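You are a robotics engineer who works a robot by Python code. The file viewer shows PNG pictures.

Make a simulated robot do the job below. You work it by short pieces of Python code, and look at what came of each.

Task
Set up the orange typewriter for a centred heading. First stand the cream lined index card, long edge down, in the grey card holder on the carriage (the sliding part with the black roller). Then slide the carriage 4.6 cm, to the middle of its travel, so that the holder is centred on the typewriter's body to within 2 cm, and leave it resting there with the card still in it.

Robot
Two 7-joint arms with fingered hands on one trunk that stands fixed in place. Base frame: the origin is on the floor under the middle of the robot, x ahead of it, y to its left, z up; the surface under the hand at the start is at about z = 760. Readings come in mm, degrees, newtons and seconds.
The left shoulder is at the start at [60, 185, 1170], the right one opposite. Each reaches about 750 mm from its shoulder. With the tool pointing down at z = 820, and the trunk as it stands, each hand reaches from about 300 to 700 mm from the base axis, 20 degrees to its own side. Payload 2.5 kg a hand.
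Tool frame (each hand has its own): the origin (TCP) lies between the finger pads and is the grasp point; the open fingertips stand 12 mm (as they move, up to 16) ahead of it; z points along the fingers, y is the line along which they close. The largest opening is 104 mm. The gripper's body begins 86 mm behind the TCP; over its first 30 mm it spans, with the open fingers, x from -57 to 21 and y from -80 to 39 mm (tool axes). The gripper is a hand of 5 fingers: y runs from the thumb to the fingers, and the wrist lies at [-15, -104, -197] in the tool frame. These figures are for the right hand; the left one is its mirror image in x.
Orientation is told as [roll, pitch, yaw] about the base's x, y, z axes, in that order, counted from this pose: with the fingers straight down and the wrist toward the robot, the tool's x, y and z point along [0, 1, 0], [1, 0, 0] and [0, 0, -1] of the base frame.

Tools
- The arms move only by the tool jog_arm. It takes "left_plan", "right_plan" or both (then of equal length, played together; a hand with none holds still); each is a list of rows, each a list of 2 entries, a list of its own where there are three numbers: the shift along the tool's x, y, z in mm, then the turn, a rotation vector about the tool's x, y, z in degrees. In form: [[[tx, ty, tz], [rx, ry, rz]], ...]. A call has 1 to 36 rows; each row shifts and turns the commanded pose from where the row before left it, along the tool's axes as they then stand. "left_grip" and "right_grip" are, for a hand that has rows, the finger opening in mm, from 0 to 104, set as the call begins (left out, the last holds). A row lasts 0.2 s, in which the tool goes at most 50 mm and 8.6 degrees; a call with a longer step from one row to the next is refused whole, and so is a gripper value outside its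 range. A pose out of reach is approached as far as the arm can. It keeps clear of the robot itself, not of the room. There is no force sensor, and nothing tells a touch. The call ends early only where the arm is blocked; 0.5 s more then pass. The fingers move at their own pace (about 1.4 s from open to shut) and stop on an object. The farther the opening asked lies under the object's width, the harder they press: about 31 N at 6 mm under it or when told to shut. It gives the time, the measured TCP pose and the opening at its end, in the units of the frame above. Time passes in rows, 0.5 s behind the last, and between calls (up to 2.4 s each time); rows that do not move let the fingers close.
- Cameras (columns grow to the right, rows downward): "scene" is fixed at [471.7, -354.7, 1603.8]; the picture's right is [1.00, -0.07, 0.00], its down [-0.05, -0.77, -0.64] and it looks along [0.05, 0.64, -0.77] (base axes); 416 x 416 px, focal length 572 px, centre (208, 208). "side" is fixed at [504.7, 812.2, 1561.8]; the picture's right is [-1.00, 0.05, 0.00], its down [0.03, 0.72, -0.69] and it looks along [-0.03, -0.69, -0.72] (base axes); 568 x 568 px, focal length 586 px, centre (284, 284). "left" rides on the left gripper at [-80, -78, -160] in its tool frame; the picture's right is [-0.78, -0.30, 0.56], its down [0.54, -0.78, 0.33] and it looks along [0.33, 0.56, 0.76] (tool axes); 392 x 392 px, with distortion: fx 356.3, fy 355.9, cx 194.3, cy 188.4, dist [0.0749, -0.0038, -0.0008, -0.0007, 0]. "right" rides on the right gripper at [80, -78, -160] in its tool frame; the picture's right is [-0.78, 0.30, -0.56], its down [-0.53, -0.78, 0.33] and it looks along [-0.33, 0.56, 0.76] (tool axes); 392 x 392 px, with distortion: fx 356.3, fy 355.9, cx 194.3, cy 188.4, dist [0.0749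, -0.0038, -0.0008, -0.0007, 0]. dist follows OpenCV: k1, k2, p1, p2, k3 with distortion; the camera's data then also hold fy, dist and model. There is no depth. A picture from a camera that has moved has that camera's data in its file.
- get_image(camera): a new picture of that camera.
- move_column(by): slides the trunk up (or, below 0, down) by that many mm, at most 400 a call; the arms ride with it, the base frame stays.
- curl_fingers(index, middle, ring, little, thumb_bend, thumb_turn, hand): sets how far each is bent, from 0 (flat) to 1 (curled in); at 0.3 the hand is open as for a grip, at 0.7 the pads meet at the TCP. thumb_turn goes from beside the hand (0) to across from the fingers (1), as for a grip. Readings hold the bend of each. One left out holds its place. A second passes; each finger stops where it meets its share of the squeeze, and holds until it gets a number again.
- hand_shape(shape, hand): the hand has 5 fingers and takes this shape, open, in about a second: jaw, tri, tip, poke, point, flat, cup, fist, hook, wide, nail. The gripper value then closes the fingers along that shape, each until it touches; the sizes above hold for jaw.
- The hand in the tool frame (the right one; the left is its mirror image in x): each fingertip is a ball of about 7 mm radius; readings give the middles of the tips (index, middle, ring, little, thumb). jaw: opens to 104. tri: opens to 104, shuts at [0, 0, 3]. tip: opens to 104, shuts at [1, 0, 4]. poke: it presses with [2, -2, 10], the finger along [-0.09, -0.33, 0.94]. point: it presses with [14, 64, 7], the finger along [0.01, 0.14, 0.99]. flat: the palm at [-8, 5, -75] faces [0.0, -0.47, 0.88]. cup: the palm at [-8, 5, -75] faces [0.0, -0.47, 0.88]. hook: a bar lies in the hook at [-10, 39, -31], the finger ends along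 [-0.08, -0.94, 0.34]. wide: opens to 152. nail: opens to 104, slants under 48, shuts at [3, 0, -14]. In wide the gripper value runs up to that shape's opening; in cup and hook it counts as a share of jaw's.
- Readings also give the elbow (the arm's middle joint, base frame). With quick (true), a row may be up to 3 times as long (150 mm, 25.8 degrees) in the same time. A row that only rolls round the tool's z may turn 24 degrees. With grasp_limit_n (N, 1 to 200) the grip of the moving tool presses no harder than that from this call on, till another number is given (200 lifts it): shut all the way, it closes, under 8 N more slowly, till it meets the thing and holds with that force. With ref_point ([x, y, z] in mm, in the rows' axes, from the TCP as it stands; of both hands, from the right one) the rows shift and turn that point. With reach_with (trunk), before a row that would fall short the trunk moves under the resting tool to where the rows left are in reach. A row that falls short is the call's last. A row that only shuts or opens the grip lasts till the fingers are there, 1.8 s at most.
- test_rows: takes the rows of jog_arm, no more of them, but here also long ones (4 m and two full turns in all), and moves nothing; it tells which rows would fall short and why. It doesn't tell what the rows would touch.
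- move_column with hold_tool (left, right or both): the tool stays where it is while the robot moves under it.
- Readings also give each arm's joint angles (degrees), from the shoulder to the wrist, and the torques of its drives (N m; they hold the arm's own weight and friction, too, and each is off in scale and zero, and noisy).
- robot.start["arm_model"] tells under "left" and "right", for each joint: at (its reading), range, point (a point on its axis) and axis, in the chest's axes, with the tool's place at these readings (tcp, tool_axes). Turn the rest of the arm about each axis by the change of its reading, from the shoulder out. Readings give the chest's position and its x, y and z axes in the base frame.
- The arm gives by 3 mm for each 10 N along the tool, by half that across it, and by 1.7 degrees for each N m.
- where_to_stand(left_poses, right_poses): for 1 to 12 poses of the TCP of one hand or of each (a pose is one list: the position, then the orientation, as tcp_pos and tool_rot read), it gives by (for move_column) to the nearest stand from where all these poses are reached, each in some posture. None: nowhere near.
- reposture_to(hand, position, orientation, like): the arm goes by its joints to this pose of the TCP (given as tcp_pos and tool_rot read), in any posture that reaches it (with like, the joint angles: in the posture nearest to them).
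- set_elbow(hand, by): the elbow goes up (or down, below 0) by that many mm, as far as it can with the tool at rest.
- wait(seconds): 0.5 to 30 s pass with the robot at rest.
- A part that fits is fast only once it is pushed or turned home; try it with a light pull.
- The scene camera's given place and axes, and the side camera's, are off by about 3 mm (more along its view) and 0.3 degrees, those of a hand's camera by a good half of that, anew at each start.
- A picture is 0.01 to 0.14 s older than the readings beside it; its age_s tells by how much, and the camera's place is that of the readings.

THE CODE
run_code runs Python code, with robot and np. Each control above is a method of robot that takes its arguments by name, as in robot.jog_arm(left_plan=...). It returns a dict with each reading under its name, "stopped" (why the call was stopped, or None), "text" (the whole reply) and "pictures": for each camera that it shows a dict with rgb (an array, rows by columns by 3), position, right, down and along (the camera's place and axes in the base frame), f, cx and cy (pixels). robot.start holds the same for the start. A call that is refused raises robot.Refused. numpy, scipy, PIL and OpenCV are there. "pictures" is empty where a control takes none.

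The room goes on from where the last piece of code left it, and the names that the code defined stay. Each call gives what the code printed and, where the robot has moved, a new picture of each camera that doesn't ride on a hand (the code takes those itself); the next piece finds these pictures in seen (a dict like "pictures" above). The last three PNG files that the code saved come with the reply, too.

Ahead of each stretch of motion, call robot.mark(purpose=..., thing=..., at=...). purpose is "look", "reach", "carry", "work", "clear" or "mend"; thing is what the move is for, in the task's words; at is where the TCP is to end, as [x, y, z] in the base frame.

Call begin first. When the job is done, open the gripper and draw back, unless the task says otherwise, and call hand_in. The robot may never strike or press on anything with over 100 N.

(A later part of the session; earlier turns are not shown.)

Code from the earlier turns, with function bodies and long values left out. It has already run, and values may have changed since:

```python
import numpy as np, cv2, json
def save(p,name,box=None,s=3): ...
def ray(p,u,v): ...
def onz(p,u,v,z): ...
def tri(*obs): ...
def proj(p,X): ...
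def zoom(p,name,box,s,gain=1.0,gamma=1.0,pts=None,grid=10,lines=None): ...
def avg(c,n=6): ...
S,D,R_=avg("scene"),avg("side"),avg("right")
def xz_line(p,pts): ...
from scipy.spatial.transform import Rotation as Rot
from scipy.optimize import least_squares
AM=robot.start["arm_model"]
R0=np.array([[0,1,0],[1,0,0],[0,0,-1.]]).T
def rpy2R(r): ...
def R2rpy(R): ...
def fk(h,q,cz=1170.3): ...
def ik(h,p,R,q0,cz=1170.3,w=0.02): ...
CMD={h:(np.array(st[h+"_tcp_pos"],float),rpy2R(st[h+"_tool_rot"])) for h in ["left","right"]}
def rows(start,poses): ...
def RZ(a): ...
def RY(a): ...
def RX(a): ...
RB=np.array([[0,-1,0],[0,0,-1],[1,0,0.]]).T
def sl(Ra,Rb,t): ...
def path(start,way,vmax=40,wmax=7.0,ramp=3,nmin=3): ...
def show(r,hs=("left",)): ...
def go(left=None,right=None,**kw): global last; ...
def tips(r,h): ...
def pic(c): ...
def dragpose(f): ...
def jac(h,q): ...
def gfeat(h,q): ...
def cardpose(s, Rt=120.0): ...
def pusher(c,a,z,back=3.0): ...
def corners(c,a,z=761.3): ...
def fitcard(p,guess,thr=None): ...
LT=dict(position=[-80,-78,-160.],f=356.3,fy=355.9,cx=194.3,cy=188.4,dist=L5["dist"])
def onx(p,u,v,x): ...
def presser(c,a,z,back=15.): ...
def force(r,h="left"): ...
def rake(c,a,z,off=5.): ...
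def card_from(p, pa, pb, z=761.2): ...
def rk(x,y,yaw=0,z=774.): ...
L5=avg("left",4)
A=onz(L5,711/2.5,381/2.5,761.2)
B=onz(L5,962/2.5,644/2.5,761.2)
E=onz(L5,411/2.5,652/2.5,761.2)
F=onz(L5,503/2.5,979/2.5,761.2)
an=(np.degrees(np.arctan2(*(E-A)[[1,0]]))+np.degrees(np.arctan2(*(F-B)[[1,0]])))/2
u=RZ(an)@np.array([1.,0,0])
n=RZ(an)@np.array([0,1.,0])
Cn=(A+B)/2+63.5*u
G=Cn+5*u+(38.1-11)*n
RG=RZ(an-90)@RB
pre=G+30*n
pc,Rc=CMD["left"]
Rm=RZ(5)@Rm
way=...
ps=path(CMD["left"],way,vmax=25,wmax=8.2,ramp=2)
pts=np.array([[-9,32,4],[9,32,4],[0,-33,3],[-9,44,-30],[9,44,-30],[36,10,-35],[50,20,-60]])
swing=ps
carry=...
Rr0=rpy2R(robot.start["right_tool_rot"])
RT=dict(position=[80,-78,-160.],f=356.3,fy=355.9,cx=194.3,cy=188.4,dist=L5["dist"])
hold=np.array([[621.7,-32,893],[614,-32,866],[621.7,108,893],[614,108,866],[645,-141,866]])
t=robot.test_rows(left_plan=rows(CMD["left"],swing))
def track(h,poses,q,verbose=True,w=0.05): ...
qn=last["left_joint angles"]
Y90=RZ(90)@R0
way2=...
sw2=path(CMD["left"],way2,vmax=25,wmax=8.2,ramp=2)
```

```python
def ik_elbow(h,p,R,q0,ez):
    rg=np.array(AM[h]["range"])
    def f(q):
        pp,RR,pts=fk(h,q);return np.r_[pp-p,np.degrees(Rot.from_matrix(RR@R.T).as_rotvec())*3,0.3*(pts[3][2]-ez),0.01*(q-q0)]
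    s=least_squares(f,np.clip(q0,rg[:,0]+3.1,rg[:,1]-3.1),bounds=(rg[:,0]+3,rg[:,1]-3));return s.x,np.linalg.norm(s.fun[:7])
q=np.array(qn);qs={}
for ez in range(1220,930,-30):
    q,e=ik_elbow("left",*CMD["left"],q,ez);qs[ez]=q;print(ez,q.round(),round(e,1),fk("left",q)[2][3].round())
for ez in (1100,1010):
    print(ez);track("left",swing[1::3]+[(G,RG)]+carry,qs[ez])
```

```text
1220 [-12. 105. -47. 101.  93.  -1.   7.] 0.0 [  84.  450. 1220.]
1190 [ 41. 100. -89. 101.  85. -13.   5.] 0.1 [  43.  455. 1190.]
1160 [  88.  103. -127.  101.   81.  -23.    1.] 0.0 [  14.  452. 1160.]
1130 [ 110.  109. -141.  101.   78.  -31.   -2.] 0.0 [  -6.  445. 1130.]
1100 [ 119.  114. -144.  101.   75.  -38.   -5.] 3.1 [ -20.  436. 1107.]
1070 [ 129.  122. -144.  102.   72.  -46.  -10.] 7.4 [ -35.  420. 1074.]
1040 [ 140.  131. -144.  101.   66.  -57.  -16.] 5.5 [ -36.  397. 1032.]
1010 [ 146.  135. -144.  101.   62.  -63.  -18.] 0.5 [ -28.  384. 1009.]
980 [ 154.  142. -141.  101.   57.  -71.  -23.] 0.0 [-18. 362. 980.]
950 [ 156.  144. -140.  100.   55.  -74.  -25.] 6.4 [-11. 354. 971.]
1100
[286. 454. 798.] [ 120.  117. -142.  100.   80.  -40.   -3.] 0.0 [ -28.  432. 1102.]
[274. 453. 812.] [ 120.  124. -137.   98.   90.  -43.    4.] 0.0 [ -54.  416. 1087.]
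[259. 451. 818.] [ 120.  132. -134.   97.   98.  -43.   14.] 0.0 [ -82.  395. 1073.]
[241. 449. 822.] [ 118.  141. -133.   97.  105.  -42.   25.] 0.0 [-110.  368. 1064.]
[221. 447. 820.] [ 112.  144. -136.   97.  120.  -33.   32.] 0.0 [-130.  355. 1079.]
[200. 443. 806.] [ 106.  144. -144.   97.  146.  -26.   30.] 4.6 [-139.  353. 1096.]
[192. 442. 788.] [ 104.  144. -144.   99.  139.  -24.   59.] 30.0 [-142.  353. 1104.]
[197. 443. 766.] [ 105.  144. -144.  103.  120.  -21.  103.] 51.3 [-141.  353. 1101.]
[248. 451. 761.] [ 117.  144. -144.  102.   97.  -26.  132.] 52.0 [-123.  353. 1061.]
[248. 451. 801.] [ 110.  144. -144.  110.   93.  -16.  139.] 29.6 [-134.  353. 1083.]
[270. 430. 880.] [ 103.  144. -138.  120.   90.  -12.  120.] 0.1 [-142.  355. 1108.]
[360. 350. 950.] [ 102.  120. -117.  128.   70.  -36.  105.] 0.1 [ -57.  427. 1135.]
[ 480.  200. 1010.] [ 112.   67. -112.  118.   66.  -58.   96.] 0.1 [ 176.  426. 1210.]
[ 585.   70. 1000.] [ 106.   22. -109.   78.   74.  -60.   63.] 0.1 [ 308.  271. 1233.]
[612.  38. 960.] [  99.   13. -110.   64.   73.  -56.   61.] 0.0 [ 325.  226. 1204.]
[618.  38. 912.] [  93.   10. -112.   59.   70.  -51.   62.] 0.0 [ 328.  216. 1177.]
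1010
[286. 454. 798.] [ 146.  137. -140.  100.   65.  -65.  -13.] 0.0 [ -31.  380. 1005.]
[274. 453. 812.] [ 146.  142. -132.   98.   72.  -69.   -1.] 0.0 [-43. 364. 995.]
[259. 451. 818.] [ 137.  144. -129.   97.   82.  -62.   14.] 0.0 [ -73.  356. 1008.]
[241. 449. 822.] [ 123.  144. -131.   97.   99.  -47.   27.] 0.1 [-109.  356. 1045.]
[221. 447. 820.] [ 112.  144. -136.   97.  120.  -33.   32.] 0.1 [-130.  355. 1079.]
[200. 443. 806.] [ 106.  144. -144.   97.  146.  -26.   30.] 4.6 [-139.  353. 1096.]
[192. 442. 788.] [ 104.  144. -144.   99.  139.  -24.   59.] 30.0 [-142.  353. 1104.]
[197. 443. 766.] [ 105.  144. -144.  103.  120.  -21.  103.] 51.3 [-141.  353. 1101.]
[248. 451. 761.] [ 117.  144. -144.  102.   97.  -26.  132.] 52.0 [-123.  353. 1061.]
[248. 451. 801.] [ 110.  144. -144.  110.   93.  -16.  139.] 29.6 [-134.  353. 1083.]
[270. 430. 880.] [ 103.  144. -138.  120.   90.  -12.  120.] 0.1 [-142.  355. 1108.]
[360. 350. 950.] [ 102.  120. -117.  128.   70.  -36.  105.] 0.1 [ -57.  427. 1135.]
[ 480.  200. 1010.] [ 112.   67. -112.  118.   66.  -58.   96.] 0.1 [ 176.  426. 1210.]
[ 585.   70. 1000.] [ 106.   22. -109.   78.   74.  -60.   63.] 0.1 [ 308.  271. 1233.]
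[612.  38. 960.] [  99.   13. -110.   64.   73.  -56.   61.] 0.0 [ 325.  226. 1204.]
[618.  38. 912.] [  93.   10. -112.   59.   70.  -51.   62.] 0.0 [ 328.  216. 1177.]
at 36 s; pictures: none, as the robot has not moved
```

```python
def pron(f): return sl(RG,Rm,2*f) if f<0.5 else sl(Rm,R0,2*f-1)
cands={
"a":[(G+[0,0,30],RG),((300,448,845),pron(0.2)),((380,435,880),pron(0.5)),((470,400,905),pron(0.8)),((535,330,955),R0),((580,220,1005),R0),((606,90,1000),R0),((612,38,965),R0),((618,38,912),R0)],
"b":[(G+[0,0,30],RG),((280,448,845),pron(0.25)),((330,435,875),pron(0.6)),((420,410,880),pron(0.95)),((520,350,930),R0),((580,220,1005),R0),((606,90,1000),R0),((612,38,965),R0),((618,38,912),R0)],
"c":[(G+[0,0,30],RG),((340,448,830),pron(0.12)),((450,435,865),pron(0.35)),((520,400,900),pron(0.65)),((560,330,955),pron(0.9)),((585,220,1005),R0),((606,90,1000),R0),((612,38,965),R0),((618,38,912),R0)],
}
for k,c in cands.items():
    print(k,robot.test_rows(left_plan=rows(CMD["left"],swing+[(G,RG)]+c))["text"].split("\n")[0])
    track("left",c,[-29,82,-58,98,107,54,161])
```

```text
a left hand would fall short: row 32, 33, 34, 35 (row 32: joint 2, 7 at its end (1 is at the shoulder); short by 130.0 mm and 0.0 degrees; another posture of the arm reaches the last pose; with reach_with the robot looks for a place from which the rows are in reach)
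[248. 451. 791.] [-31.  89. -59. 105. 110.  57. 161.] 0.0 [  57.  455. 1146.]
[300 448 845] [-31. 104. -56. 107. 104.  51. 141.] 0.0 [  93.  451. 1205.]
[380 435 880] [-39. 121. -39.  99.  92.  36. 118.] 0.0 [ 154.  422. 1260.]
[470 400 905] [-49. 143. -24.  91.  84.  26.  95.] 0.0 [ 232.  353. 1294.]
[535 330 955] [-47. 135.  14.  89. 107. -19.  29.] 0.5 [ 216.  371. 1290.]
[ 580  220 1005] [-56. 144.  39.  83.  96. -38.  45.] 0.1 [ 254.  334. 1285.]
[ 606   90 1000] [-63. 144.  55.  93.  72. -39.  69.] 54.6 [ 268.  331. 1263.]
[612  38 965] [-63. 144.  51.  98.  62. -32.  83.] 94.9 [ 268.  331. 1262.]
[618  38 912] [-63. 144.  44. 100.  52. -26.  93.] 118.6 [ 268.  333. 1260.]
b left hand would fall short: row 33, 34, 35 (row 33: joint 1, 2 at its end (1 is at the shoulder); short by 71.0 mm and 0.0 degrees; another posture of the arm reaches the last pose; with reach_with the robot looks for a place from which the rows are in reach)
[248. 451. 791.] [-31.  89. -59. 105. 110.  57. 161.] 0.0 [  57.  455. 1146.]
[280 448 845] [-33. 105. -59. 105.  99.  55. 137.] 0.0 [  96.  451. 1209.]
[330 435 875] [-36. 124. -49. 103.  90.  42.  99.] 0.1 [ 151.  418. 1273.]
[420 410 880] [-34. 122. -17. 100.  62.   1.  68.] 0.3 [ 152.  418. 1273.]
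[520 350 930] [-49. 129.  16.  90.  98. -19.  31.] 0.4 [ 204.  392. 1269.]
[ 580  220 1005] [-56. 144.  39.  83.  96. -38.  45.] 0.1 [ 254.  334. 1285.]
[ 606   90 1000] [-63. 144.  55.  93.  72. -39.  69.] 54.6 [ 268.  331. 1263.]
[612  38 965] [-63. 144.  51.  98.  62. -32.  83.] 94.9 [ 268.  331. 1262.]
[618  38 912] [-63. 144.  44. 100.  52. -26.  93.] 118.6 [ 268.  333. 1260.]
c left hand would fall short: row 32, 33, 34, 35 (row 32: joint 2, 7 at its end (1 is at the shoulder); short by 115.0 mm and 17.0 degrees; another posture of the arm reaches the last pose; with reach_with the robot looks for a place from which the rows are in reach)
[248. 451. 791.] [-31.  89. -59. 105. 110.  57. 161.] 0.0 [  57.  455. 1146.]
[340 448 830] [-25.  96. -50. 105. 113.  41. 143.] 0.1 [  77.  455. 1178.]
[450 435 865] [ -9.  90. -34.  92.  87.   2. 124.] 0.4 [  74.  455. 1156.]
[520 400 900] [ 31.  72. -36.  79.  82. -41.  60.] 0.2 [ 122.  438. 1096.]
[560 330 955] [ 58.  58. -47.  80.  63. -65.  33.] 0.1 [ 200.  406. 1100.]
[ 585  220 1005] [ 73.  41. -55.  81.  53. -79.  31.] 0.0 [ 268.  350. 1119.]
[ 606   90 1000] [ 77.  20. -61.  71.  45. -81.  42.] 0.0 [ 314.  263. 1123.]
[612  38 965] [ 76.  11. -65.  64.  40. -77.  46.] 0.0 [ 321.  221. 1112.]
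[618  38 912] [ 71.  10. -67.  59.  37. -70.  47.] 0.0 [ 316.  215. 1090.]
at 36 s; pictures: scene, side
```

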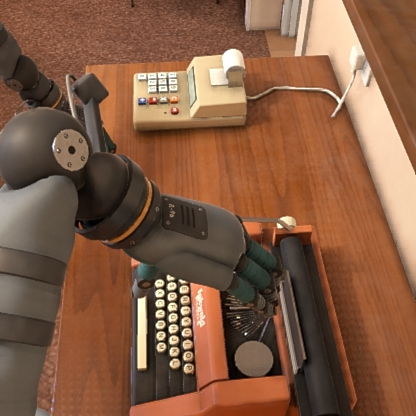

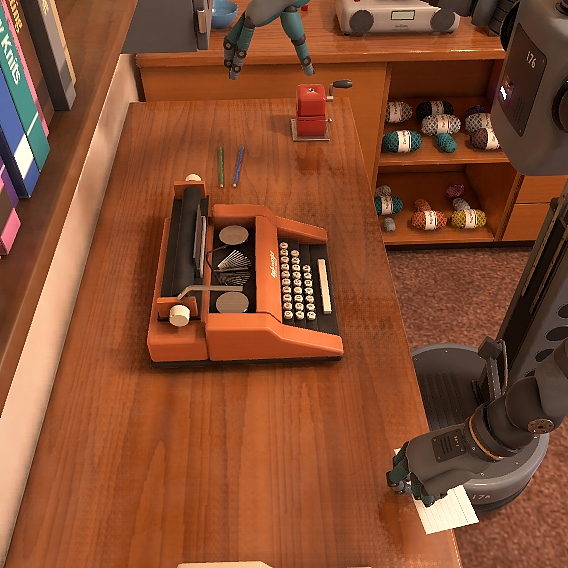

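```python
q=np.array([-37,81,-55,98,105,58,162.])
for ez in range(1110,920,-20):
    q,e=ik_elbow("left",pre,RG,q,ez);print(ez,q.round(),round(e,1),fk("left",q)[2][3].round())
cands={
"d":[(G+[0,0,25],RG),((350,440,800),pron(0.03)),((470,420,830),pron(0.12)),((550,390,880),pron(0.4)),((580,330,955),pron(0.7)),((590,220,1010),pron(0.95)),((606,90,1000),R0),((612,38,965),R0),((618,38,912),R0)],
"e":[(G+[0,0,25],RG),((340,410,810),pron(0.05)),((440,370,860),pron(0.2)),((510,310,940),pron(0.4)),((560,230,1010),pron(0.65)),((595,130,1015),pron(0.9)),((608,60,990),R0),((612,38,965),R0),((618,38,912),R0)],
"f":[(G+[0,0,25],RG),((320,450,830),RZ(0)@RY(35)@RG),((420,430,870),sl(RZ(180)@R0,RB,0.3)),((480,400,880),RZ(120)@R0),((540,340,940),RZ(70)@R0),((585,220,1005),RZ(30)@R0),((606,90,1000),R0),((612,38,965),R0),((618,38,912),R0)],
"g":[(G+[0,0,25],RG),((330,440,830),sl(RG,Y90,0.25)),((430,420,865),sl(RG,Y90,0.6)),((500,390,890),Y90),((550,330,950),RZ(55)@R0),((585,220,1005),RZ(25)@R0),((606,90,1000),R0),((612,38,965),R0),((618,38,912),R0)],
}
for k,c in cands.items():
    print(k,robot.test_rows(left_plan=rows(CMD["left"],swing+[(G,RG)]+c))["text"].split("\n")[0])
```

```text
1110 [  27.   81. -127.   98.  111.   68.  165.] 0.4 [  76.  449. 1111.]
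1090 [  40.   77. -144.   98.  115.   73.  167.] 4.8 [  94.  445. 1104.]
1070 [  39.   76. -144.   97.  115.   74.  167.] 10.0 [  96.  444. 1099.]
1050 [  38.   74. -144.   96.  116.   76.  168.] 15.2 [  98.  442. 1094.]
1030 [  37.   73. -144.   95.  116.   77.  168.] 20.4 [ 100.  440. 1089.]
1010 [  36.   72. -144.   94.  117.   79.  169.] 25.7 [ 102.  438. 1085.]
990 [  35.   71. -144.   93.  118.   80.  169.] 30.9 [ 104.  436. 1080.]
970 [  35.   70. -144.   93.  118.   81.  169.] 36.2 [ 105.  435. 1076.]
950 [  34.   69. -144.   92.  119.   83.  169.] 41.5 [ 107.  433. 1072.]
930 [  34.   68. -144.   91.  120.   84.  169.] 46.7 [ 108.  431. 1068.]
d left hand would fall short: row 31 (row 31: joint 3, 5 at its end (1 is at the shoulder); short by 87.0 mm and 48.0 degrees; another posture of the arm reaches the last pose; with reach_with the robot looks for a place from which the rows are in reach)
e left hand would fall short: row 30, 31, 32, 33, 34, 35 (row 30: joint 5 at its end (1 is at the shoulder); short by 106.0 mm and 32.0 degrees; another posture of the arm reaches the last pose; with reach_with the robot looks for a place from which the rows are in reach)
f left hand would fall short: row 30, 31, 33, 34, 35 (row 30: joint 1, 2 at its end (1 is at the shoulder); short by 34.0 mm and 32.0 degrees; another posture of the arm reaches the last pose; with reach_with the robot looks for a place from which the rows are in reach)
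g left hand would fall short: row 29, 30, 31, 32, 33, 34, 35 (row 29: joint 2, 5 at its end (1 is at the shoulder); short by 18.0 mm and 8.0 degrees; another posture of the arm reaches the last pose; with reach_with the robot looks for a place from which the rows are in reach)
at 36 s; pictures: scene, side
```

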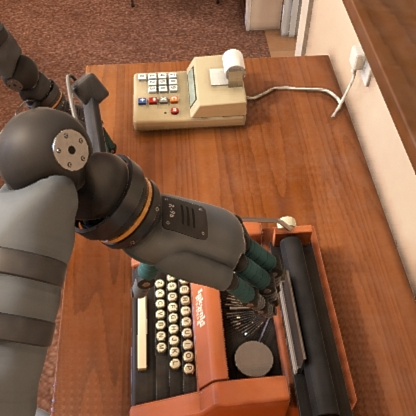

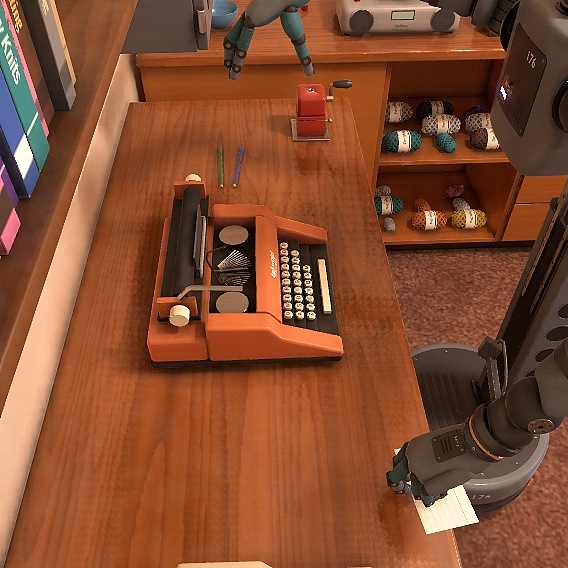

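```python
carryN=[(G+[0,0,30],RG),((330,440,835),sl(RG,Y90,0.3)),((430,410,875),sl(RG,Y90,0.7)),((510,360,920),RZ(75)@R0),((580,220,1005),RZ(25)@R0),((606,90,1000),R0),((612,38,965),R0),((618,38,912),R0)]
SW={}
for nm,(dx,tilt,yaw1) in {"p":(8,18,8),"q":(20,18,15),"r":(30,12,20),"s":(10,24,10)}.items():
    w=[(np.array([289+dx,452,802.]),RZ(yaw1)@R0@RX(tilt)),(np.array([285+dx*0.7,448,812.]),RZ(50)@R0@RX(tilt*0.4)),(np.array([255,446,816.]),sl(RZ(85)@R0,RG,0.08)),(np.array([205,444,806.]),sl(RZ(85)@R0,RG,0.5)),(G+52*n+[0,0,6],sl(RZ(85)@R0,RG,0.9)),(pre,RG)]
    s=path(CMD["left"],w,vmax=25,wmax=8.3,ramp=2);SW[nm]=s
    sub=s[:10]+s[11:-1:2]
    print(nm,len(s),robot.test_rows(left_plan=rows(CMD["left"],s+[(G,RG)]))["text"].split("\n")[0])
    print("   ",len(sub),robot.test_rows(left_plan=rows(CMD["left"],sub+[(G,RG)]+carryN))["text"].split("\n")[0])
track("left",SW["q"]+[(G,RG)]+carryN,qn)
```

```text
p 29 left hand would fall short: row 25, 26, 27, 28, 29, 30 (row 25: joint 2, 3 at its end (1 is at the shoulder); short by 6.0 mm and 5.0 degrees; another posture of the arm reaches the last pose; with reach_with the robot looks for a place from which the rows are in reach)
    19 left hand would fall short: row 18, 19, 20, 21, 22 (row 18: joint 2, 3 at its end (1 is at the shoulder); short by 12.0 mm and 13.0 degrees; another posture of the arm reaches the last pose; with reach_with the robot looks for a place from which the rows are in reach)
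q 28 left hand would fall short: row 24, 25, 26, 27, 28, 29 (row 24: joint 2, 3 at its end (1 is at the shoulder); short by 5.0 mm and 5.0 degrees; another posture of the arm reaches the last pose; with reach_with the robot looks for a place from which the rows are in reach)
    18 left hand would fall short: row 17, 18, 19, 20, 21 (row 17: joint 2, 3 at its end (1 is at the shoulder); short by 5.0 mm and 5.0 degrees; another posture of the arm reaches the last pose; with reach_with the robot looks for a place from which the rows are in reach)
r 28 left hand would fall short: row 8, 9, 10, 11 (row 8: joint 2, 5 at its end (1 is at the shoulder); short by 5.0 mm and 8.0 degrees; another posture of the arm reaches the last pose; with reach_with the robot looks for a place from which the rows are in reach)
    18 left hand would fall short: row 8, 9, 10, 11, 12, 13, 22, 23, 24, 25, 26, 27 (row 8: joint 2, 5 at its end (1 is at the shoulder); short by 5.0 mm and 8.0 degrees; another posture of the arm reaches the last pose; with reach_with the robot looks for a place from which the rows are in reach)
s 29 left hand would fall short: row 25, 26, 27, 28, 29, 30 (row 25: joint 2, 3 at its end (1 is at the shoulder); short by 5.0 mm and 5.0 degrees; another posture of the arm reaches the last pose; with reach_with the robot looks for a place from which the rows are in reach)
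    19 left hand would fall short: row 18, 19, 20, 21, 22 (row 18: joint 2, 3 at its end (1 is at the shoulder); short by 12.0 mm and 13.0 degrees; another posture of the arm reaches the last pose; with reach_with the robot looks for a place from which the rows are in reach)
[293. 454. 792.] [-30. 111. -35. 101.  98.   4.  11.] 0.2 [ 116.  442. 1235.]
[303. 453. 797.] [-39. 116. -27. 100. 104.   0.  16.] 0.1 [ 143.  431. 1245.]
[309. 452. 802.] [-44. 121. -23.  99. 110.  -3.  23.] 0.0 [ 166.  420. 1253.]
[308. 451. 805.] [-50. 131. -26. 101. 119.   3.  29.] 0.1 [ 200.  396. 1266.]
[306. 450. 808.] [-54. 139. -30. 105. 132.  13.  32.] 0.1 [ 230.  369. 1272.]
[304. 449. 810.] [-57. 144. -33. 109. 145.  21.  30.] 0.1 [ 247.  352. 1272.]
[301. 448. 811.] [-57. 144. -32. 114. 161.  26.  22.] 0.7 [ 246.  352. 1272.]
[297. 448. 813.] [-58. 144. -33. 116. 161.  31.  29.] 10.7 [ 247.  353. 1270.]
[291. 447. 814.] [-58. 144. -35. 117. 161.  33.  36.] 20.7 [ 248.  353. 1268.]
[282. 447. 815.] [-58. 144. -36. 118. 161.  34.  43.] 29.3 [ 248.  353. 1268.]
[272. 447. 815.] [-58. 144. -38. 119. 161.  33.  51.] 35.2 [ 247.  354. 1268.]
[262. 446. 816.] [-58. 144. -39. 120. 161.  31.  59.] 37.2 [ 247.  354. 1269.]
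[253. 446. 816.] [-58. 144. -40. 121. 161.  29.  67.] 34.0 [ 246.  354. 1270.]
[243. 446. 815.] [-58. 144. -40. 122. 161.  29.  74.] 25.4 [ 247.  354. 1269.]
[234. 445. 814.] [-59. 144. -40. 124. 161.  31.  82.] 13.1 [ 248.  354. 1266.]
[224. 445. 813.] [-60. 143. -40. 126. 161.  35.  88.] 0.0 [ 248.  357. 1261.]
[217. 445. 811.] [-55. 134. -44. 126. 154.  36.  91.] 0.0 [ 215.  387. 1261.]
[210. 444. 809.] [-50. 127. -48. 124. 145.  37.  97.] 0.0 [ 182.  410. 1257.]
[206. 444. 807.] [-45. 121. -53. 122. 136.  39. 105.] 0.0 [ 155.  426. 1249.]
[204. 444. 804.] [-42. 116. -57. 120. 128.  42. 114.] 0.0 [ 136.  436. 1238.]
[202. 444. 799.] [-41. 111. -59. 117. 122.  45. 122.] 0.0 [ 119.  444. 1223.]
[200. 443. 792.] [-40. 106. -60. 114. 117.  48. 129.] 0.0 [ 103.  450. 1206.]
[199. 443. 785.] [-40. 100. -60. 111. 113.  51. 136.] 0.0 [  87.  454. 1188.]
[198. 443. 777.] [-39.  95. -60. 108. 110.  53. 143.] 0.0 [  72.  456. 1169.]
[197. 443. 770.] [-39.  90. -60. 105. 108.  56. 149.] 0.0 [  57.  455. 1151.]
[199. 443. 765.] [-38.  86. -59. 102. 105.  58. 155.] 0.0 [  44.  453. 1134.]
[213. 445. 762.] [-37.  82. -57.  99. 105.  58. 160.] 0.0 [  37.  450. 1121.]
[219. 446. 761.] [-36.  81. -57.  98. 105.  58. 162.] 0.0 [  34.  449. 1116.]
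[248. 451. 761.] [-32.  81. -54.  98. 107.  53. 161.] 0.0 [  39.  450. 1116.]
[248. 451. 791.] [-34.  89. -56. 105. 110.  57. 161.] 0.0 [  57.  455. 1146.]
[330 440 835] [-49. 125. -36. 116. 133.  36. 142.] 0.1 [ 180.  413. 1254.]
[430 410 875] [-48. 144.  -9. 102.  93. -26. 164.] 0.2 [ 232.  346. 1302.]
[510 360 920] [-63. 144.  30.  83.  83. -67. 120.] 0.2 [ 267.  336. 1257.]
[ 580  220 1005] [-63. 144.  54.  84.  76. -60.  78.] 3.6 [ 268.  331. 1263.]
[ 606   90 1000] [-63. 144.  55.  93.  72. -39.  70.] 54.6 [ 268.  331. 1263.]
[612  38 965] [-63. 144.  51.  98.  62. -32.  83.] 94.9 [ 268.  331. 1262.]
[618  38 912] [-63. 144.  44. 100.  52. -26.  93.] 118.6 [ 268.  333. 1260.]
at 36 s; pictures: scene, side
```

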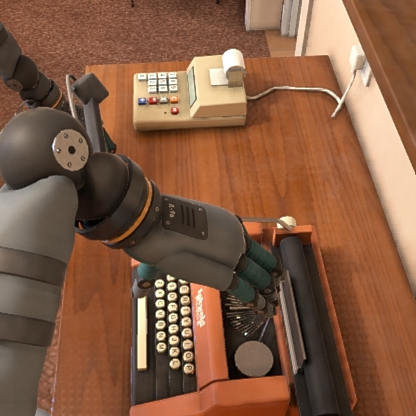

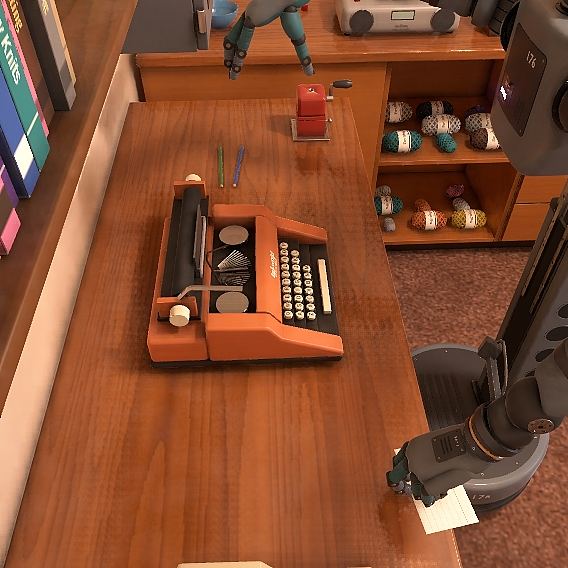

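```python
hp=np.array([[-9,32,4],[9,32,4],[0,-33,3],[-9,44,-30],[9,44,-30],[36,10,-35],[50,20,-60],[-80,-78,-160.]])
def jpath(qa,qb,N=16):
    for f in np.linspace(0,1,N+1):
        q=np.array(qa)*(1-f)+np.array(qb)*f;p,R,pts=fk("left",q);W=p+hp@R.T
        over=W[W[:,0]>210]
        print(round(f,2),p.round(),"min z over desk/card",(over[:,2].min().round() if len(over) else None),"elbow",pts[3].round())
for tgt in [pre+20*n]:
  for q0_ in ([-35,0,58,98,83,-59,97],[-50,30,45,98,55,-75,100],[-60,50,45,98,35,-80,110]):
    qb,e=ik("left",tgt,RG,np.array(q0_,float));print(qb.round(),e);jpath(qn,qb,10)
```

```text
[-35.  -7.  61.  98.  82. -54. 100.] 0.0019485443725991997
0.0 [284. 454. 789.] min z over desk/card 780.0 elbow [ 103.  445. 1230.]
0.1 [315. 390. 771.] min z over desk/card 762.0 elbow [  84.  454. 1183.]
0.2 [346. 340. 773.] min z over desk/card 761.0 elbow [  63.  454. 1136.]
0.3 [375. 310. 788.] min z over desk/card 772.0 elbow [  40.  443. 1092.]
0.4 [397. 302. 807.] min z over desk/card 788.0 elbow [  17.  424. 1051.]
0.5 [408. 315. 824.] min z over desk/card 797.0 elbow [  -7.  397. 1015.]
0.6 [404. 342. 834.] min z over desk/card 795.0 elbow [-30. 362. 985.]
0.7 [382. 378. 832.] min z over desk/card 788.0 elbow [-50. 320. 963.]
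0.8 [339. 413. 817.] min z over desk/card 773.0 elbow [-68. 274. 948.]
0.9 [277. 437. 792.] min z over desk/card 746.0 elbow [-81. 223. 942.]
1.0 [199. 443. 761.] min z over desk/card None elbow [-89. 171. 944.]
[-36.  -6.  60.  98.  83. -52. 100.] 0.009170121425748839
0.0 [284. 454. 789.] min z over desk/card 780.0 elbow [ 103.  445. 1230.]
0.1 [314. 390. 771.] min z over desk/card 761.0 elbow [  85.  454. 1183.]
0.2 [345. 340. 772.] min z over desk/card 760.0 elbow [  63.  454. 1137.]
0.3 [373. 310. 786.] min z over desk/card 770.0 elbow [  40.  444. 1092.]
0.4 [394. 301. 804.] min z over desk/card 785.0 elbow [  16.  425. 1052.]
0.5 [405. 313. 821.] min z over desk/card 794.0 elbow [  -8.  397. 1016.]
0.6 [402. 340. 830.] min z over desk/card 792.0 elbow [-31. 363. 987.]
0.7 [380. 376. 829.] min z over desk/card 785.0 elbow [-52. 322. 965.]
0.8 [338. 410. 815.] min z over desk/card 771.0 elbow [-70. 275. 950.]
0.9 [277. 436. 791.] min z over desk/card 745.0 elbow [-84. 225. 944.]
1.0 [199. 443. 761.] min z over desk/card None elbow [-92. 174. 946.]
[-36.  -6.  60.  98.  83. -52. 100.] 0.017015959072269705
0.0 [284. 454. 789.] min z over desk/card 780.0 elbow [ 103.  445. 1230.]
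0.1 [314. 390. 771.] min z over desk/card 761.0 elbow [  85.  454. 1183.]
0.2 [345. 340. 772.] min z over desk/card 760.0 elbow [  63.  454. 1137.]
0.3 [373. 310. 786.] min z over desk/card 770.0 elbow [  40.  444. 1092.]
0.4 [394. 301. 804.] min z over desk/card 785.0 elbow [  16.  425. 1052.]
0.5 [405. 313. 821.] min z over desk/card 794.0 elbow [  -8.  397. 1016.]
0.6 [402. 340. 831.] min z over desk/card 792.0 elbow [-31. 363. 987.]
0.7 [380. 376. 829.] min z over desk/card 785.0 elbow [-52. 322. 965.]
0.8 [338. 410. 815.] min z over desk/card 771.0 elbow [-70. 275. 950.]
0.9 [277. 436. 791.] min z over desk/card 745.0 elbow [-84. 225. 944.]
1.0 [199. 443. 761.] min z over desk/card None elbow [-92. 174. 946.]
at 36 s; pictures: none, as the robot has not moved
```

```python
import time
cpts=np.array([[x,0,z] for x in (-64,-32,0,32,64) for z in (-11,27,65)]+[[-9,25,-25],[9,25,-25],[50,20,-60],[-100,-90,-160],[-80,-55,-160]],float)
def clearance(poses):
    worst=1e9
    for p,R in poses:
        W=p+cpts@R.T
        for lo,hi in [((375,-80,0),(500,235,835)),((495,-80,0),(700,235,856)),((535,180,0),(645,200,915)),((610,-145,0),(680,225,886))]:
            d=np.linalg.norm(np.maximum(np.maximum(np.array(lo)-W,W-np.array(hi)),0),axis=1).min();worst=min(worst,d)
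        over=W[W[:,0]>255]
        if len(over): worst=min(worst,over[:,2].min()-760)
    return worst
rng=np.random.default_rng(1);good=[];t0_=time.time()
start_c=(G+[0,0,25],RG)
for it in range(60):
    if time.time()-t0_>70: break
    x1=rng.uniform(330,400);x2=rng.uniform(440,520);f1=rng.uniform(0.03,0.25);f2=f1+rng.uniform(0.1,0.4);f3=min(1,f2+rng.uniform(0.25,0.5))
    w=[((x1,rng.uniform(420,470),800+f1*170),pron(f1)),((x2,rng.uniform(390,460),min(870,805+f2*170)),pron(f2)),((rng.uniform(540,600),rng.uniform(330,380),rng.uniform(890,930)),pron(f3)),((600,235,1005),R0),((608,100,1003),R0),((611,38,975),R0)]
    c=path(start_c,w,vmax=42,wmax=8.2,ramp=2);cl=clearance(c)
    if cl<18: continue
    plan=swing[1::2]+[pre_ for pre_ in [(G,RG),start_c]]+c[1:-1:2]+[c[-1],((618,38,912),R0)]
    if len(plan)>36: continue
    tx=robot.test_rows(left_plan=rows(CMD["left"],plan))["text"].split("\n")[0]
    ok=tx.startswith("every")
    print(it,len(c),round(cl),np.round([f1,f2,f3],2).tolist(),[np.round(a[0]).tolist() for a in w[:3]],"OK" if ok else tx[28:110])
    if ok: good.append((w,len(c),cl))
```

```text
7 31 20 [0.23, 0.45, 0.85] [[341.0, 421.0, 839.0], [479.0, 437.0, 870.0], [595.0, 371.0, 925.0]] row 22, 23, 24, 26, 27, 28, 29, 30, 31 (row 22: joint 1 at its end (1 is at the sh
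13 34 18 [0.24, 0.58, 1.0] [[352.0, 458.0, 841.0], [486.0, 432.0, 870.0], [595.0, 364.0, 910.0]] row 25, 26, 27, 28, 29, 30, 31, 32 (row 25: joint 1 at its end (1 is at the should
21 31 18 [0.15, 0.48, 0.86] [[335.0, 451.0, 825.0], [517.0, 392.0, 870.0], [551.0, 364.0, 913.0]] row 21 (row 21: joint 3, 5 at its end (1 is at the shoulder); short by 17.0 mm and
33 30 24 [0.21, 0.39, 0.71] [[349.0, 461.0, 835.0], [486.0, 442.0, 870.0], [548.0, 370.0, 923.0]] row 25, 26, 27, 28, 29, 30 (row 25: joint 2, 7 at its end (1 is at the shoulder); 
44 31 20 [0.16, 0.3, 0.72] [[340.0, 448.0, 827.0], [484.0, 420.0, 855.0], [595.0, 373.0, 899.0]] OK
53 30 19 [0.19, 0.33, 0.66] [[353.0, 467.0, 832.0], [489.0, 458.0, 861.0], [600.0, 332.0, 923.0]] row 19, 20, 21, 22, 23, 24, 25, 26, 27, 28 (row 19: joint 7 at its end (1 is at th
at 36 s; pictures: scene, side
```

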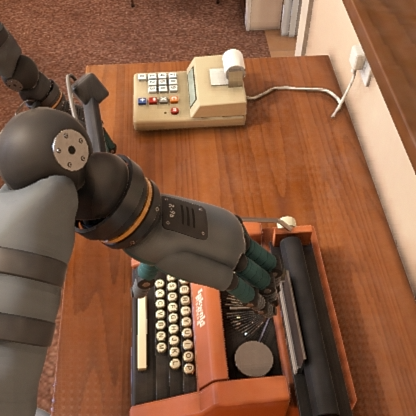

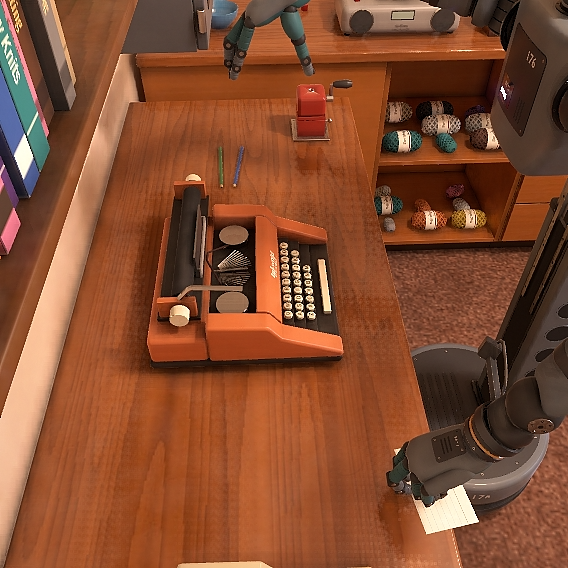

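```python
robot.mark(purpose="reach",thing="cream lined index card",at=[float(v) for v in G])
r=go(left=swing,left_grip=36);print(tips(r,"left"))
L6=avg("left",4);zoom(L6,"a.png",(0,0,392,392),2.5,grid=50,pts=tips(r,"left"),lines=[[(265,y,760) for y in range(300,560,10)],corners(Cn,an)])
D6=avg("side",3);zoom(D6,"b.png",(380,400,568,568),5.5,lines=[corners(Cn,an)])
```

```text
t 42.0 stopped None chest [2.4, 1.9, 1168.3]
code8:33: UserWarning: Gimbal lock detected. Setting third angle to zero since it is not possible to uniquely determine all angles.
  show(last,[h for h,ps in (("left",left),("right",right)) if ps])
left tcp [214.4, 445.6, 760.2] [76.3, 89.8, -94.3] w 33.6 | cmd [218.9 446.4 761. ] [170.2  90.    0. ]
  tips [[-9.0, 24.8, 4.0], [10.0, 25.3, 3.7], [25.9, -7.2, -54.9], [37.3, -7.6, -60.2], [-0.1, -26.4, 3.8]] bend [0.56, 0.56, 0.95, 0.96, 0.57, 1.0]
  q [-27.2, 81.7, -67.7, 98.7, 105.2, 61.1, 162.5] tau [-0.03, 7.54, -0.13, 0.0, -0.19, 0.93, -0.01] elbow [38.0, 449.2, 1114.6]
[[216.9 455.  735.4]
 [219.7 436.3 734.9]
 [164.5 411.1 767.5]
 [161.1 399.  768. ]
 [218.1 446.4 786.6]]
at 42 s; pictures: scene, side, a.png, b.png
```

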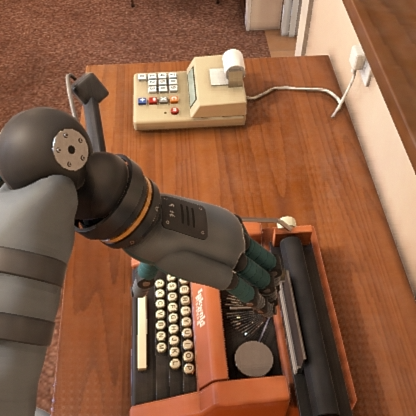

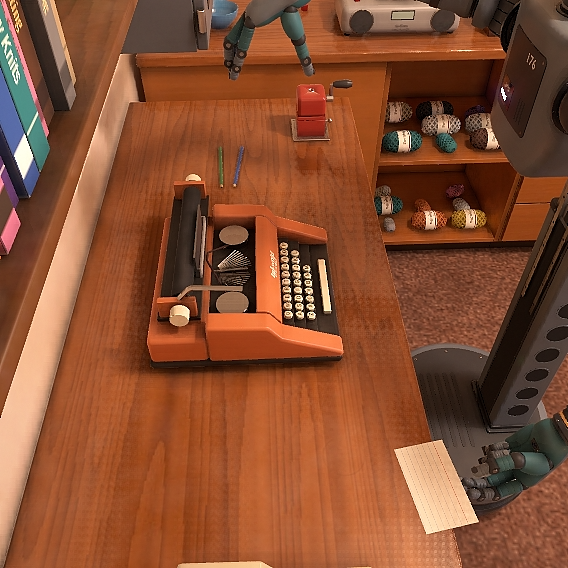

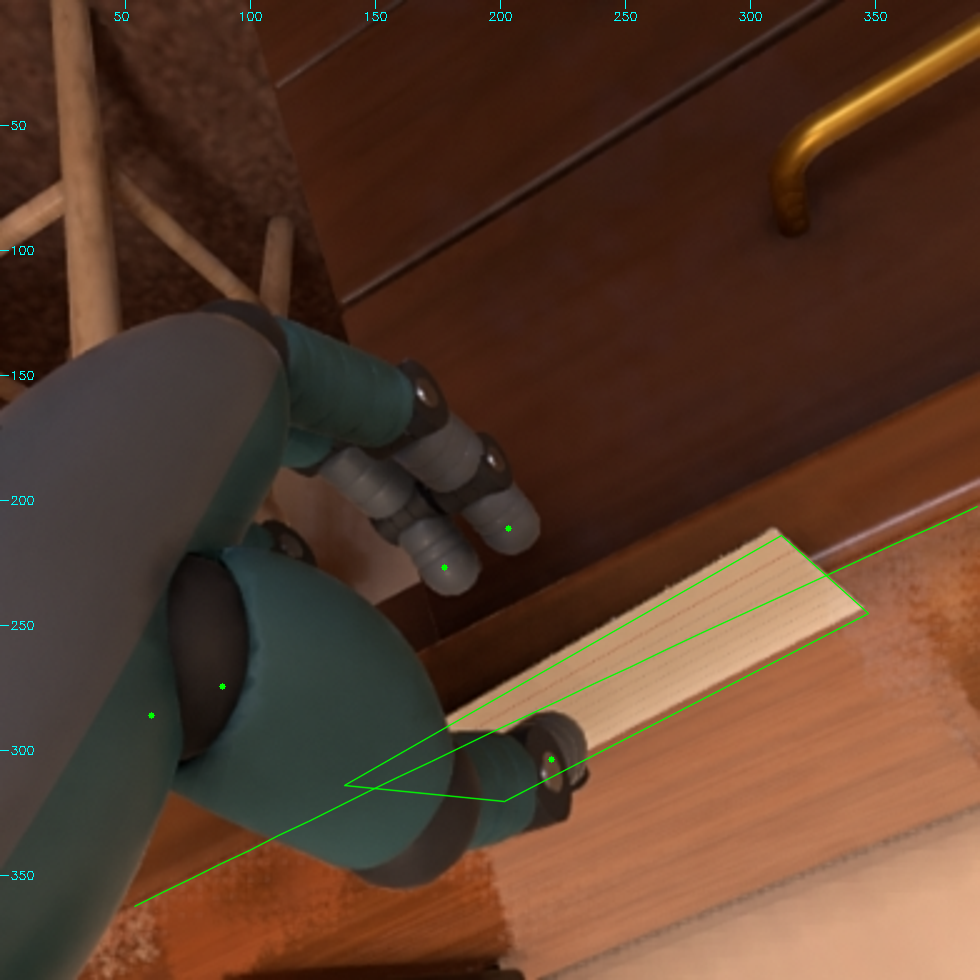

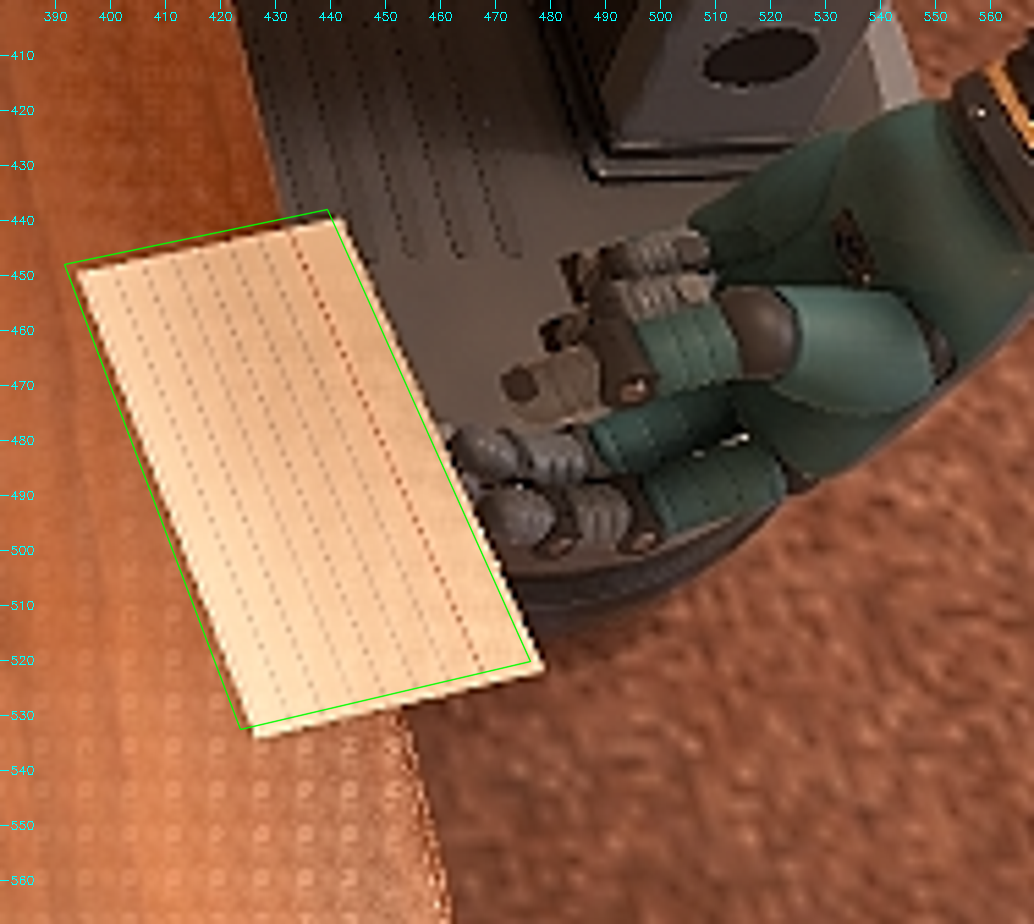

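```python
rr=robot.get_image(camera="left");print({k:v for k,v in rr.items() if k.startswith("left")} or rr["text"])
def toolpose(p,T):
    Rw=np.array([p["right"],p["down"],p["along"]]).T;Rt_=np.array([T["right"],T["down"],T["along"]]).T
    R=Rw@Rt_.T;U,_,V=np.linalg.svd(R);R=U@V
    return np.array(p["position"])-R@np.array(T["position"]),R
pT,RT_=toolpose(L6,LT);print(pT,np.degrees(Rot.from_matrix(RG.T@RT_).as_rotvec()))
for z in (758,759,760,761,762):
    A=onz(L6,775/2.5,527/2.5,z);B=onz(L6,865/2.5,608/2.5,z);E=onz(L6,447/2.5,716/2.5,z);F=onz(L6,590/2.5,747/2.5,z)
    d=(A-E)/np.linalg.norm(A-E)
    print(z,A,B,round(np.linalg.norm(A-B),1),round(np.degrees(np.arctan2(d[1],d[0])),1),round(np.degrees(np.arctan2(*(B-F)[[1,0]])),1),"edge",onz(L6,900/2.5,519/2.5,z-2))
print(tri((L6,775/2.5,527/2.5),(D6,380+546/5.5,400+670/5.5)),tri((L6,865/2.5,608/2.5),(D6,380+255/5.5,400+741/5.5)))
```

```text
taken
[214.3 446.  759.6] [-0.2  0.2 -0.3]
758 [229.8 507.2 758. ] [307.6 520.4 758. ] 78.9 100.0 98.4 edge [262.1 534.1 756. ]
759 [227.5 507.1 759. ] [304.3 520.2 759. ] 77.9 100.0 98.4 edge [259.4 533.7 757. ]
760 [225.1 507.  760. ] [300.9 519.9 760. ] 76.9 100.0 98.4 edge [256.7 533.2 758. ]
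761 [222.8 506.9 761. ] [297.6 519.6 761. ] 75.9 100.0 98.4 edge [254.  532.8 759. ]
762 [220.5 506.8 762. ] [294.3 519.4 762. ] 74.9 100.0 98.4 edge [251.4 532.4 760. ]
(array([224. , 507.9, 760.1]), [1.0, 1.0]) (array([299.7, 521.1, 759.9]), [1.4, 1.4])
at 42 s; pictures: none, as the robot has not moved
```

```python
Gc=CMD["left"][0]+np.array([31.3,5.4,0])
r=go(left=path(CMD["left"],[(Gc,RG)],vmax=9,ramp=2),left_grip=24);print(tips(r,"left"))
L6=avg("left",4);zoom(L6,"a.png",(130,170,392,392),4,grid=20,pts=tips(r,"left"),lines=[corners(Cn+[-1.7,0,0],an,760)])
D6=avg("side",3);zoom(D6,"b.png",(380,420,540,560),6)
```

```text
t 43.5 stopped None chest [2.5, 2.0, 1168.3]
left tcp [245.5, 450.4, 759.9] [84.0, 89.9, -86.6] w 24.0 | cmd [250.2 451.8 761. ] [170.2  90.    0. ]
  tips [[-8.4, 20.0, 4.5], [9.5, 18.8, 4.4], [24.9, -7.5, -55.9], [37.1, -7.8, -62.4], [0.9, -20.7, 3.2]] bend [0.61, 0.61, 0.95, 0.96, 0.61, 1.0]
  q [-23.9, 82.3, -65.0, 98.4, 107.3, 55.5, 161.4] tau [1.08, 7.62, 0.45, -0.18, -0.27, 0.84, 0.04] elbow [46.2, 448.7, 1113.8]
[[248.6 459.4 739.9]
 [251.4 441.7 741.1]
 [194.4 416.7 767.5]
 [190.  403.6 767.8]
 [248.8 450.1 780.6]]
at 43 s; pictures: scene, side, a.png, b.png
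```

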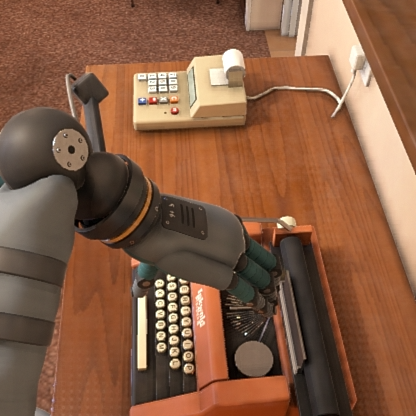

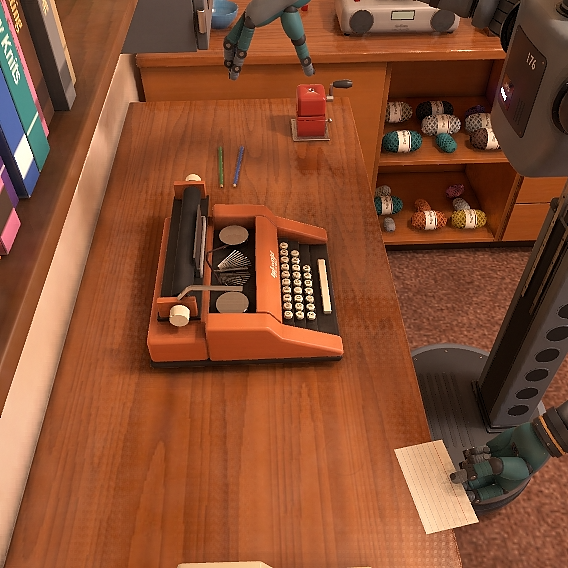

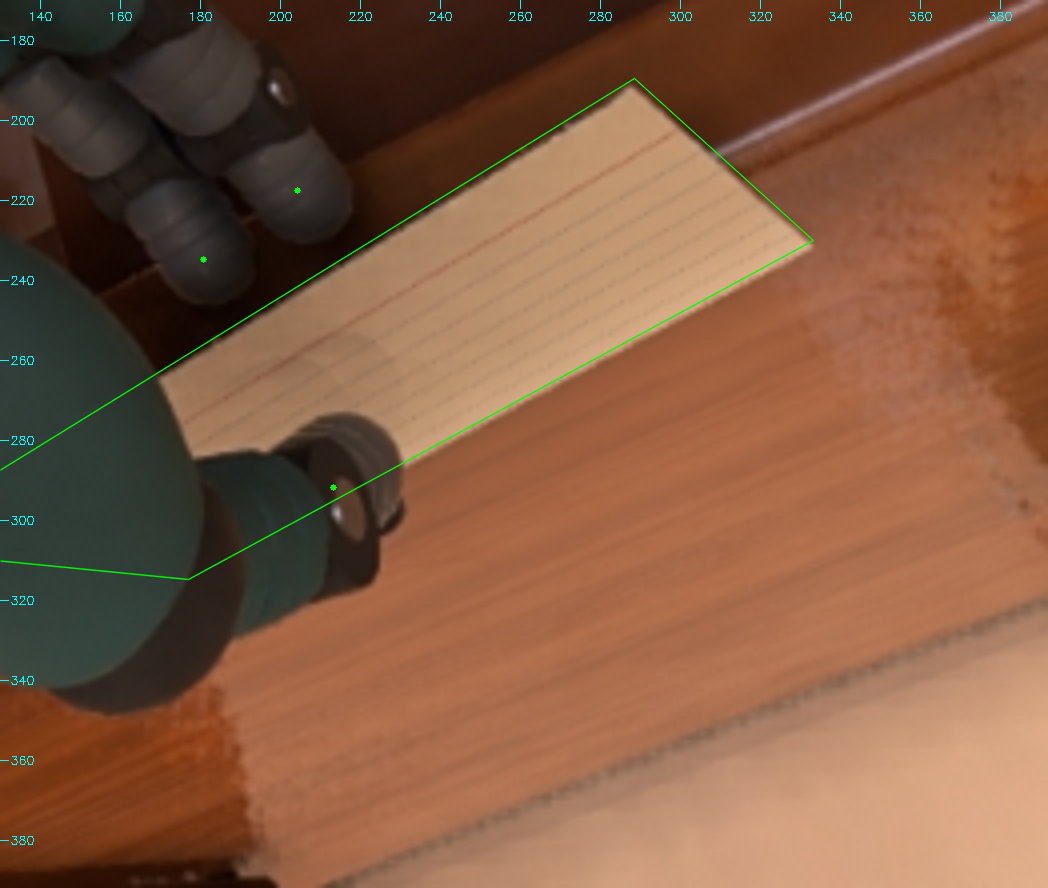

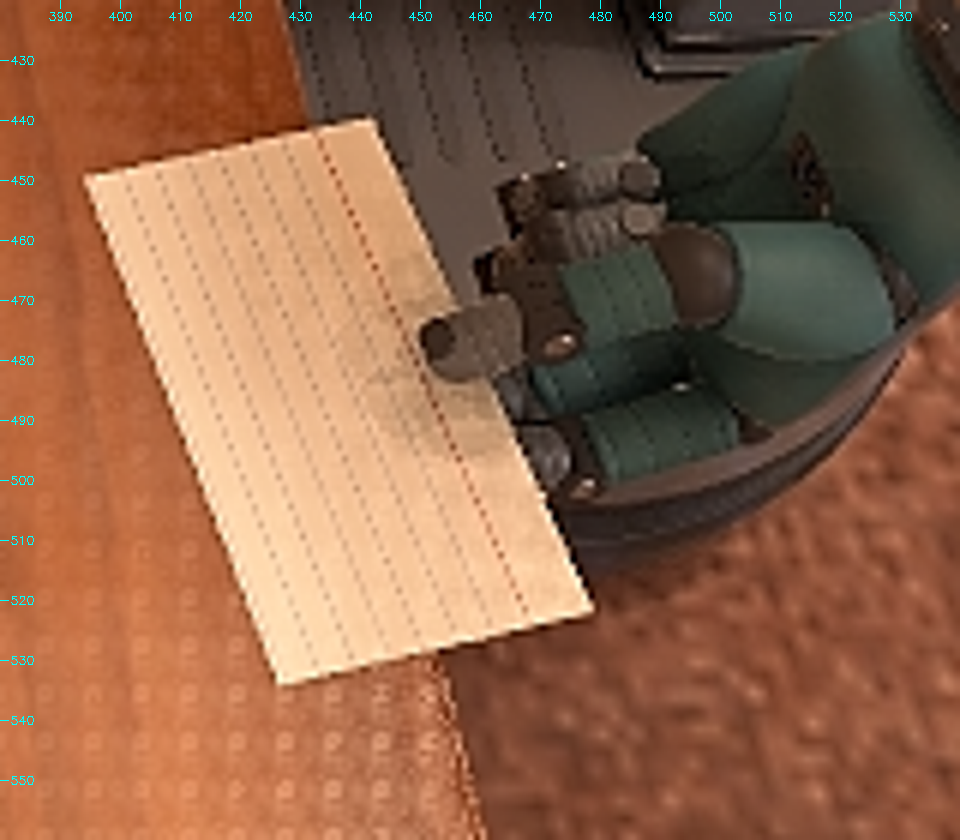

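```python
Gc2=Gc+[0,0,1.0]
r=go(left=[(Gc2,RG)]*6,left_grip=0,grasp_limit_n=7);print(tips(r,"left"))
L7=avg("left",4);zoom(L7,"a.png",(130,170,392,392),4,grid=20,pts=tips(r,"left"),lines=[corners(Cn+[-1.2,0,0],an,760.5)])
D6=avg("side",3);zoom(D6,"b.png",(380,420,540,560),6)
```

```text
t 45.9 stopped None chest [2.5, 1.9, 1168.3]
left tcp [247.6, 451.3, 761.2] [84.0, 89.8, -86.6] w 0.1 | cmd [250.2 451.8 762. ] [170.2  90.    0. ]
  tips [[-9.0, 1.3, 4.7], [8.5, 3.4, 3.9], [24.9, -6.3, -64.5], [36.3, -6.7, -69.7], [0.0, -9.1, 2.5]] bend [0.7, 0.71, 1.0, 1.0, 0.69, 1.0]
  q [-23.9, 82.6, -65.0, 98.5, 107.4, 55.4, 161.5] tau [0.81, 7.55, 0.61, -0.21, -0.26, 0.81, 0.04] elbow [45.1, 448.9, 1117.6]
[[250.8 460.9 759.9]
 [252.8 443.5 757.8]
 [188.  416.2 767.6]
 [184.8 404.1 768.1]
 [250.1 451.7 770.3]]
at 46 s; pictures: scene, side, a.png, b.png
```

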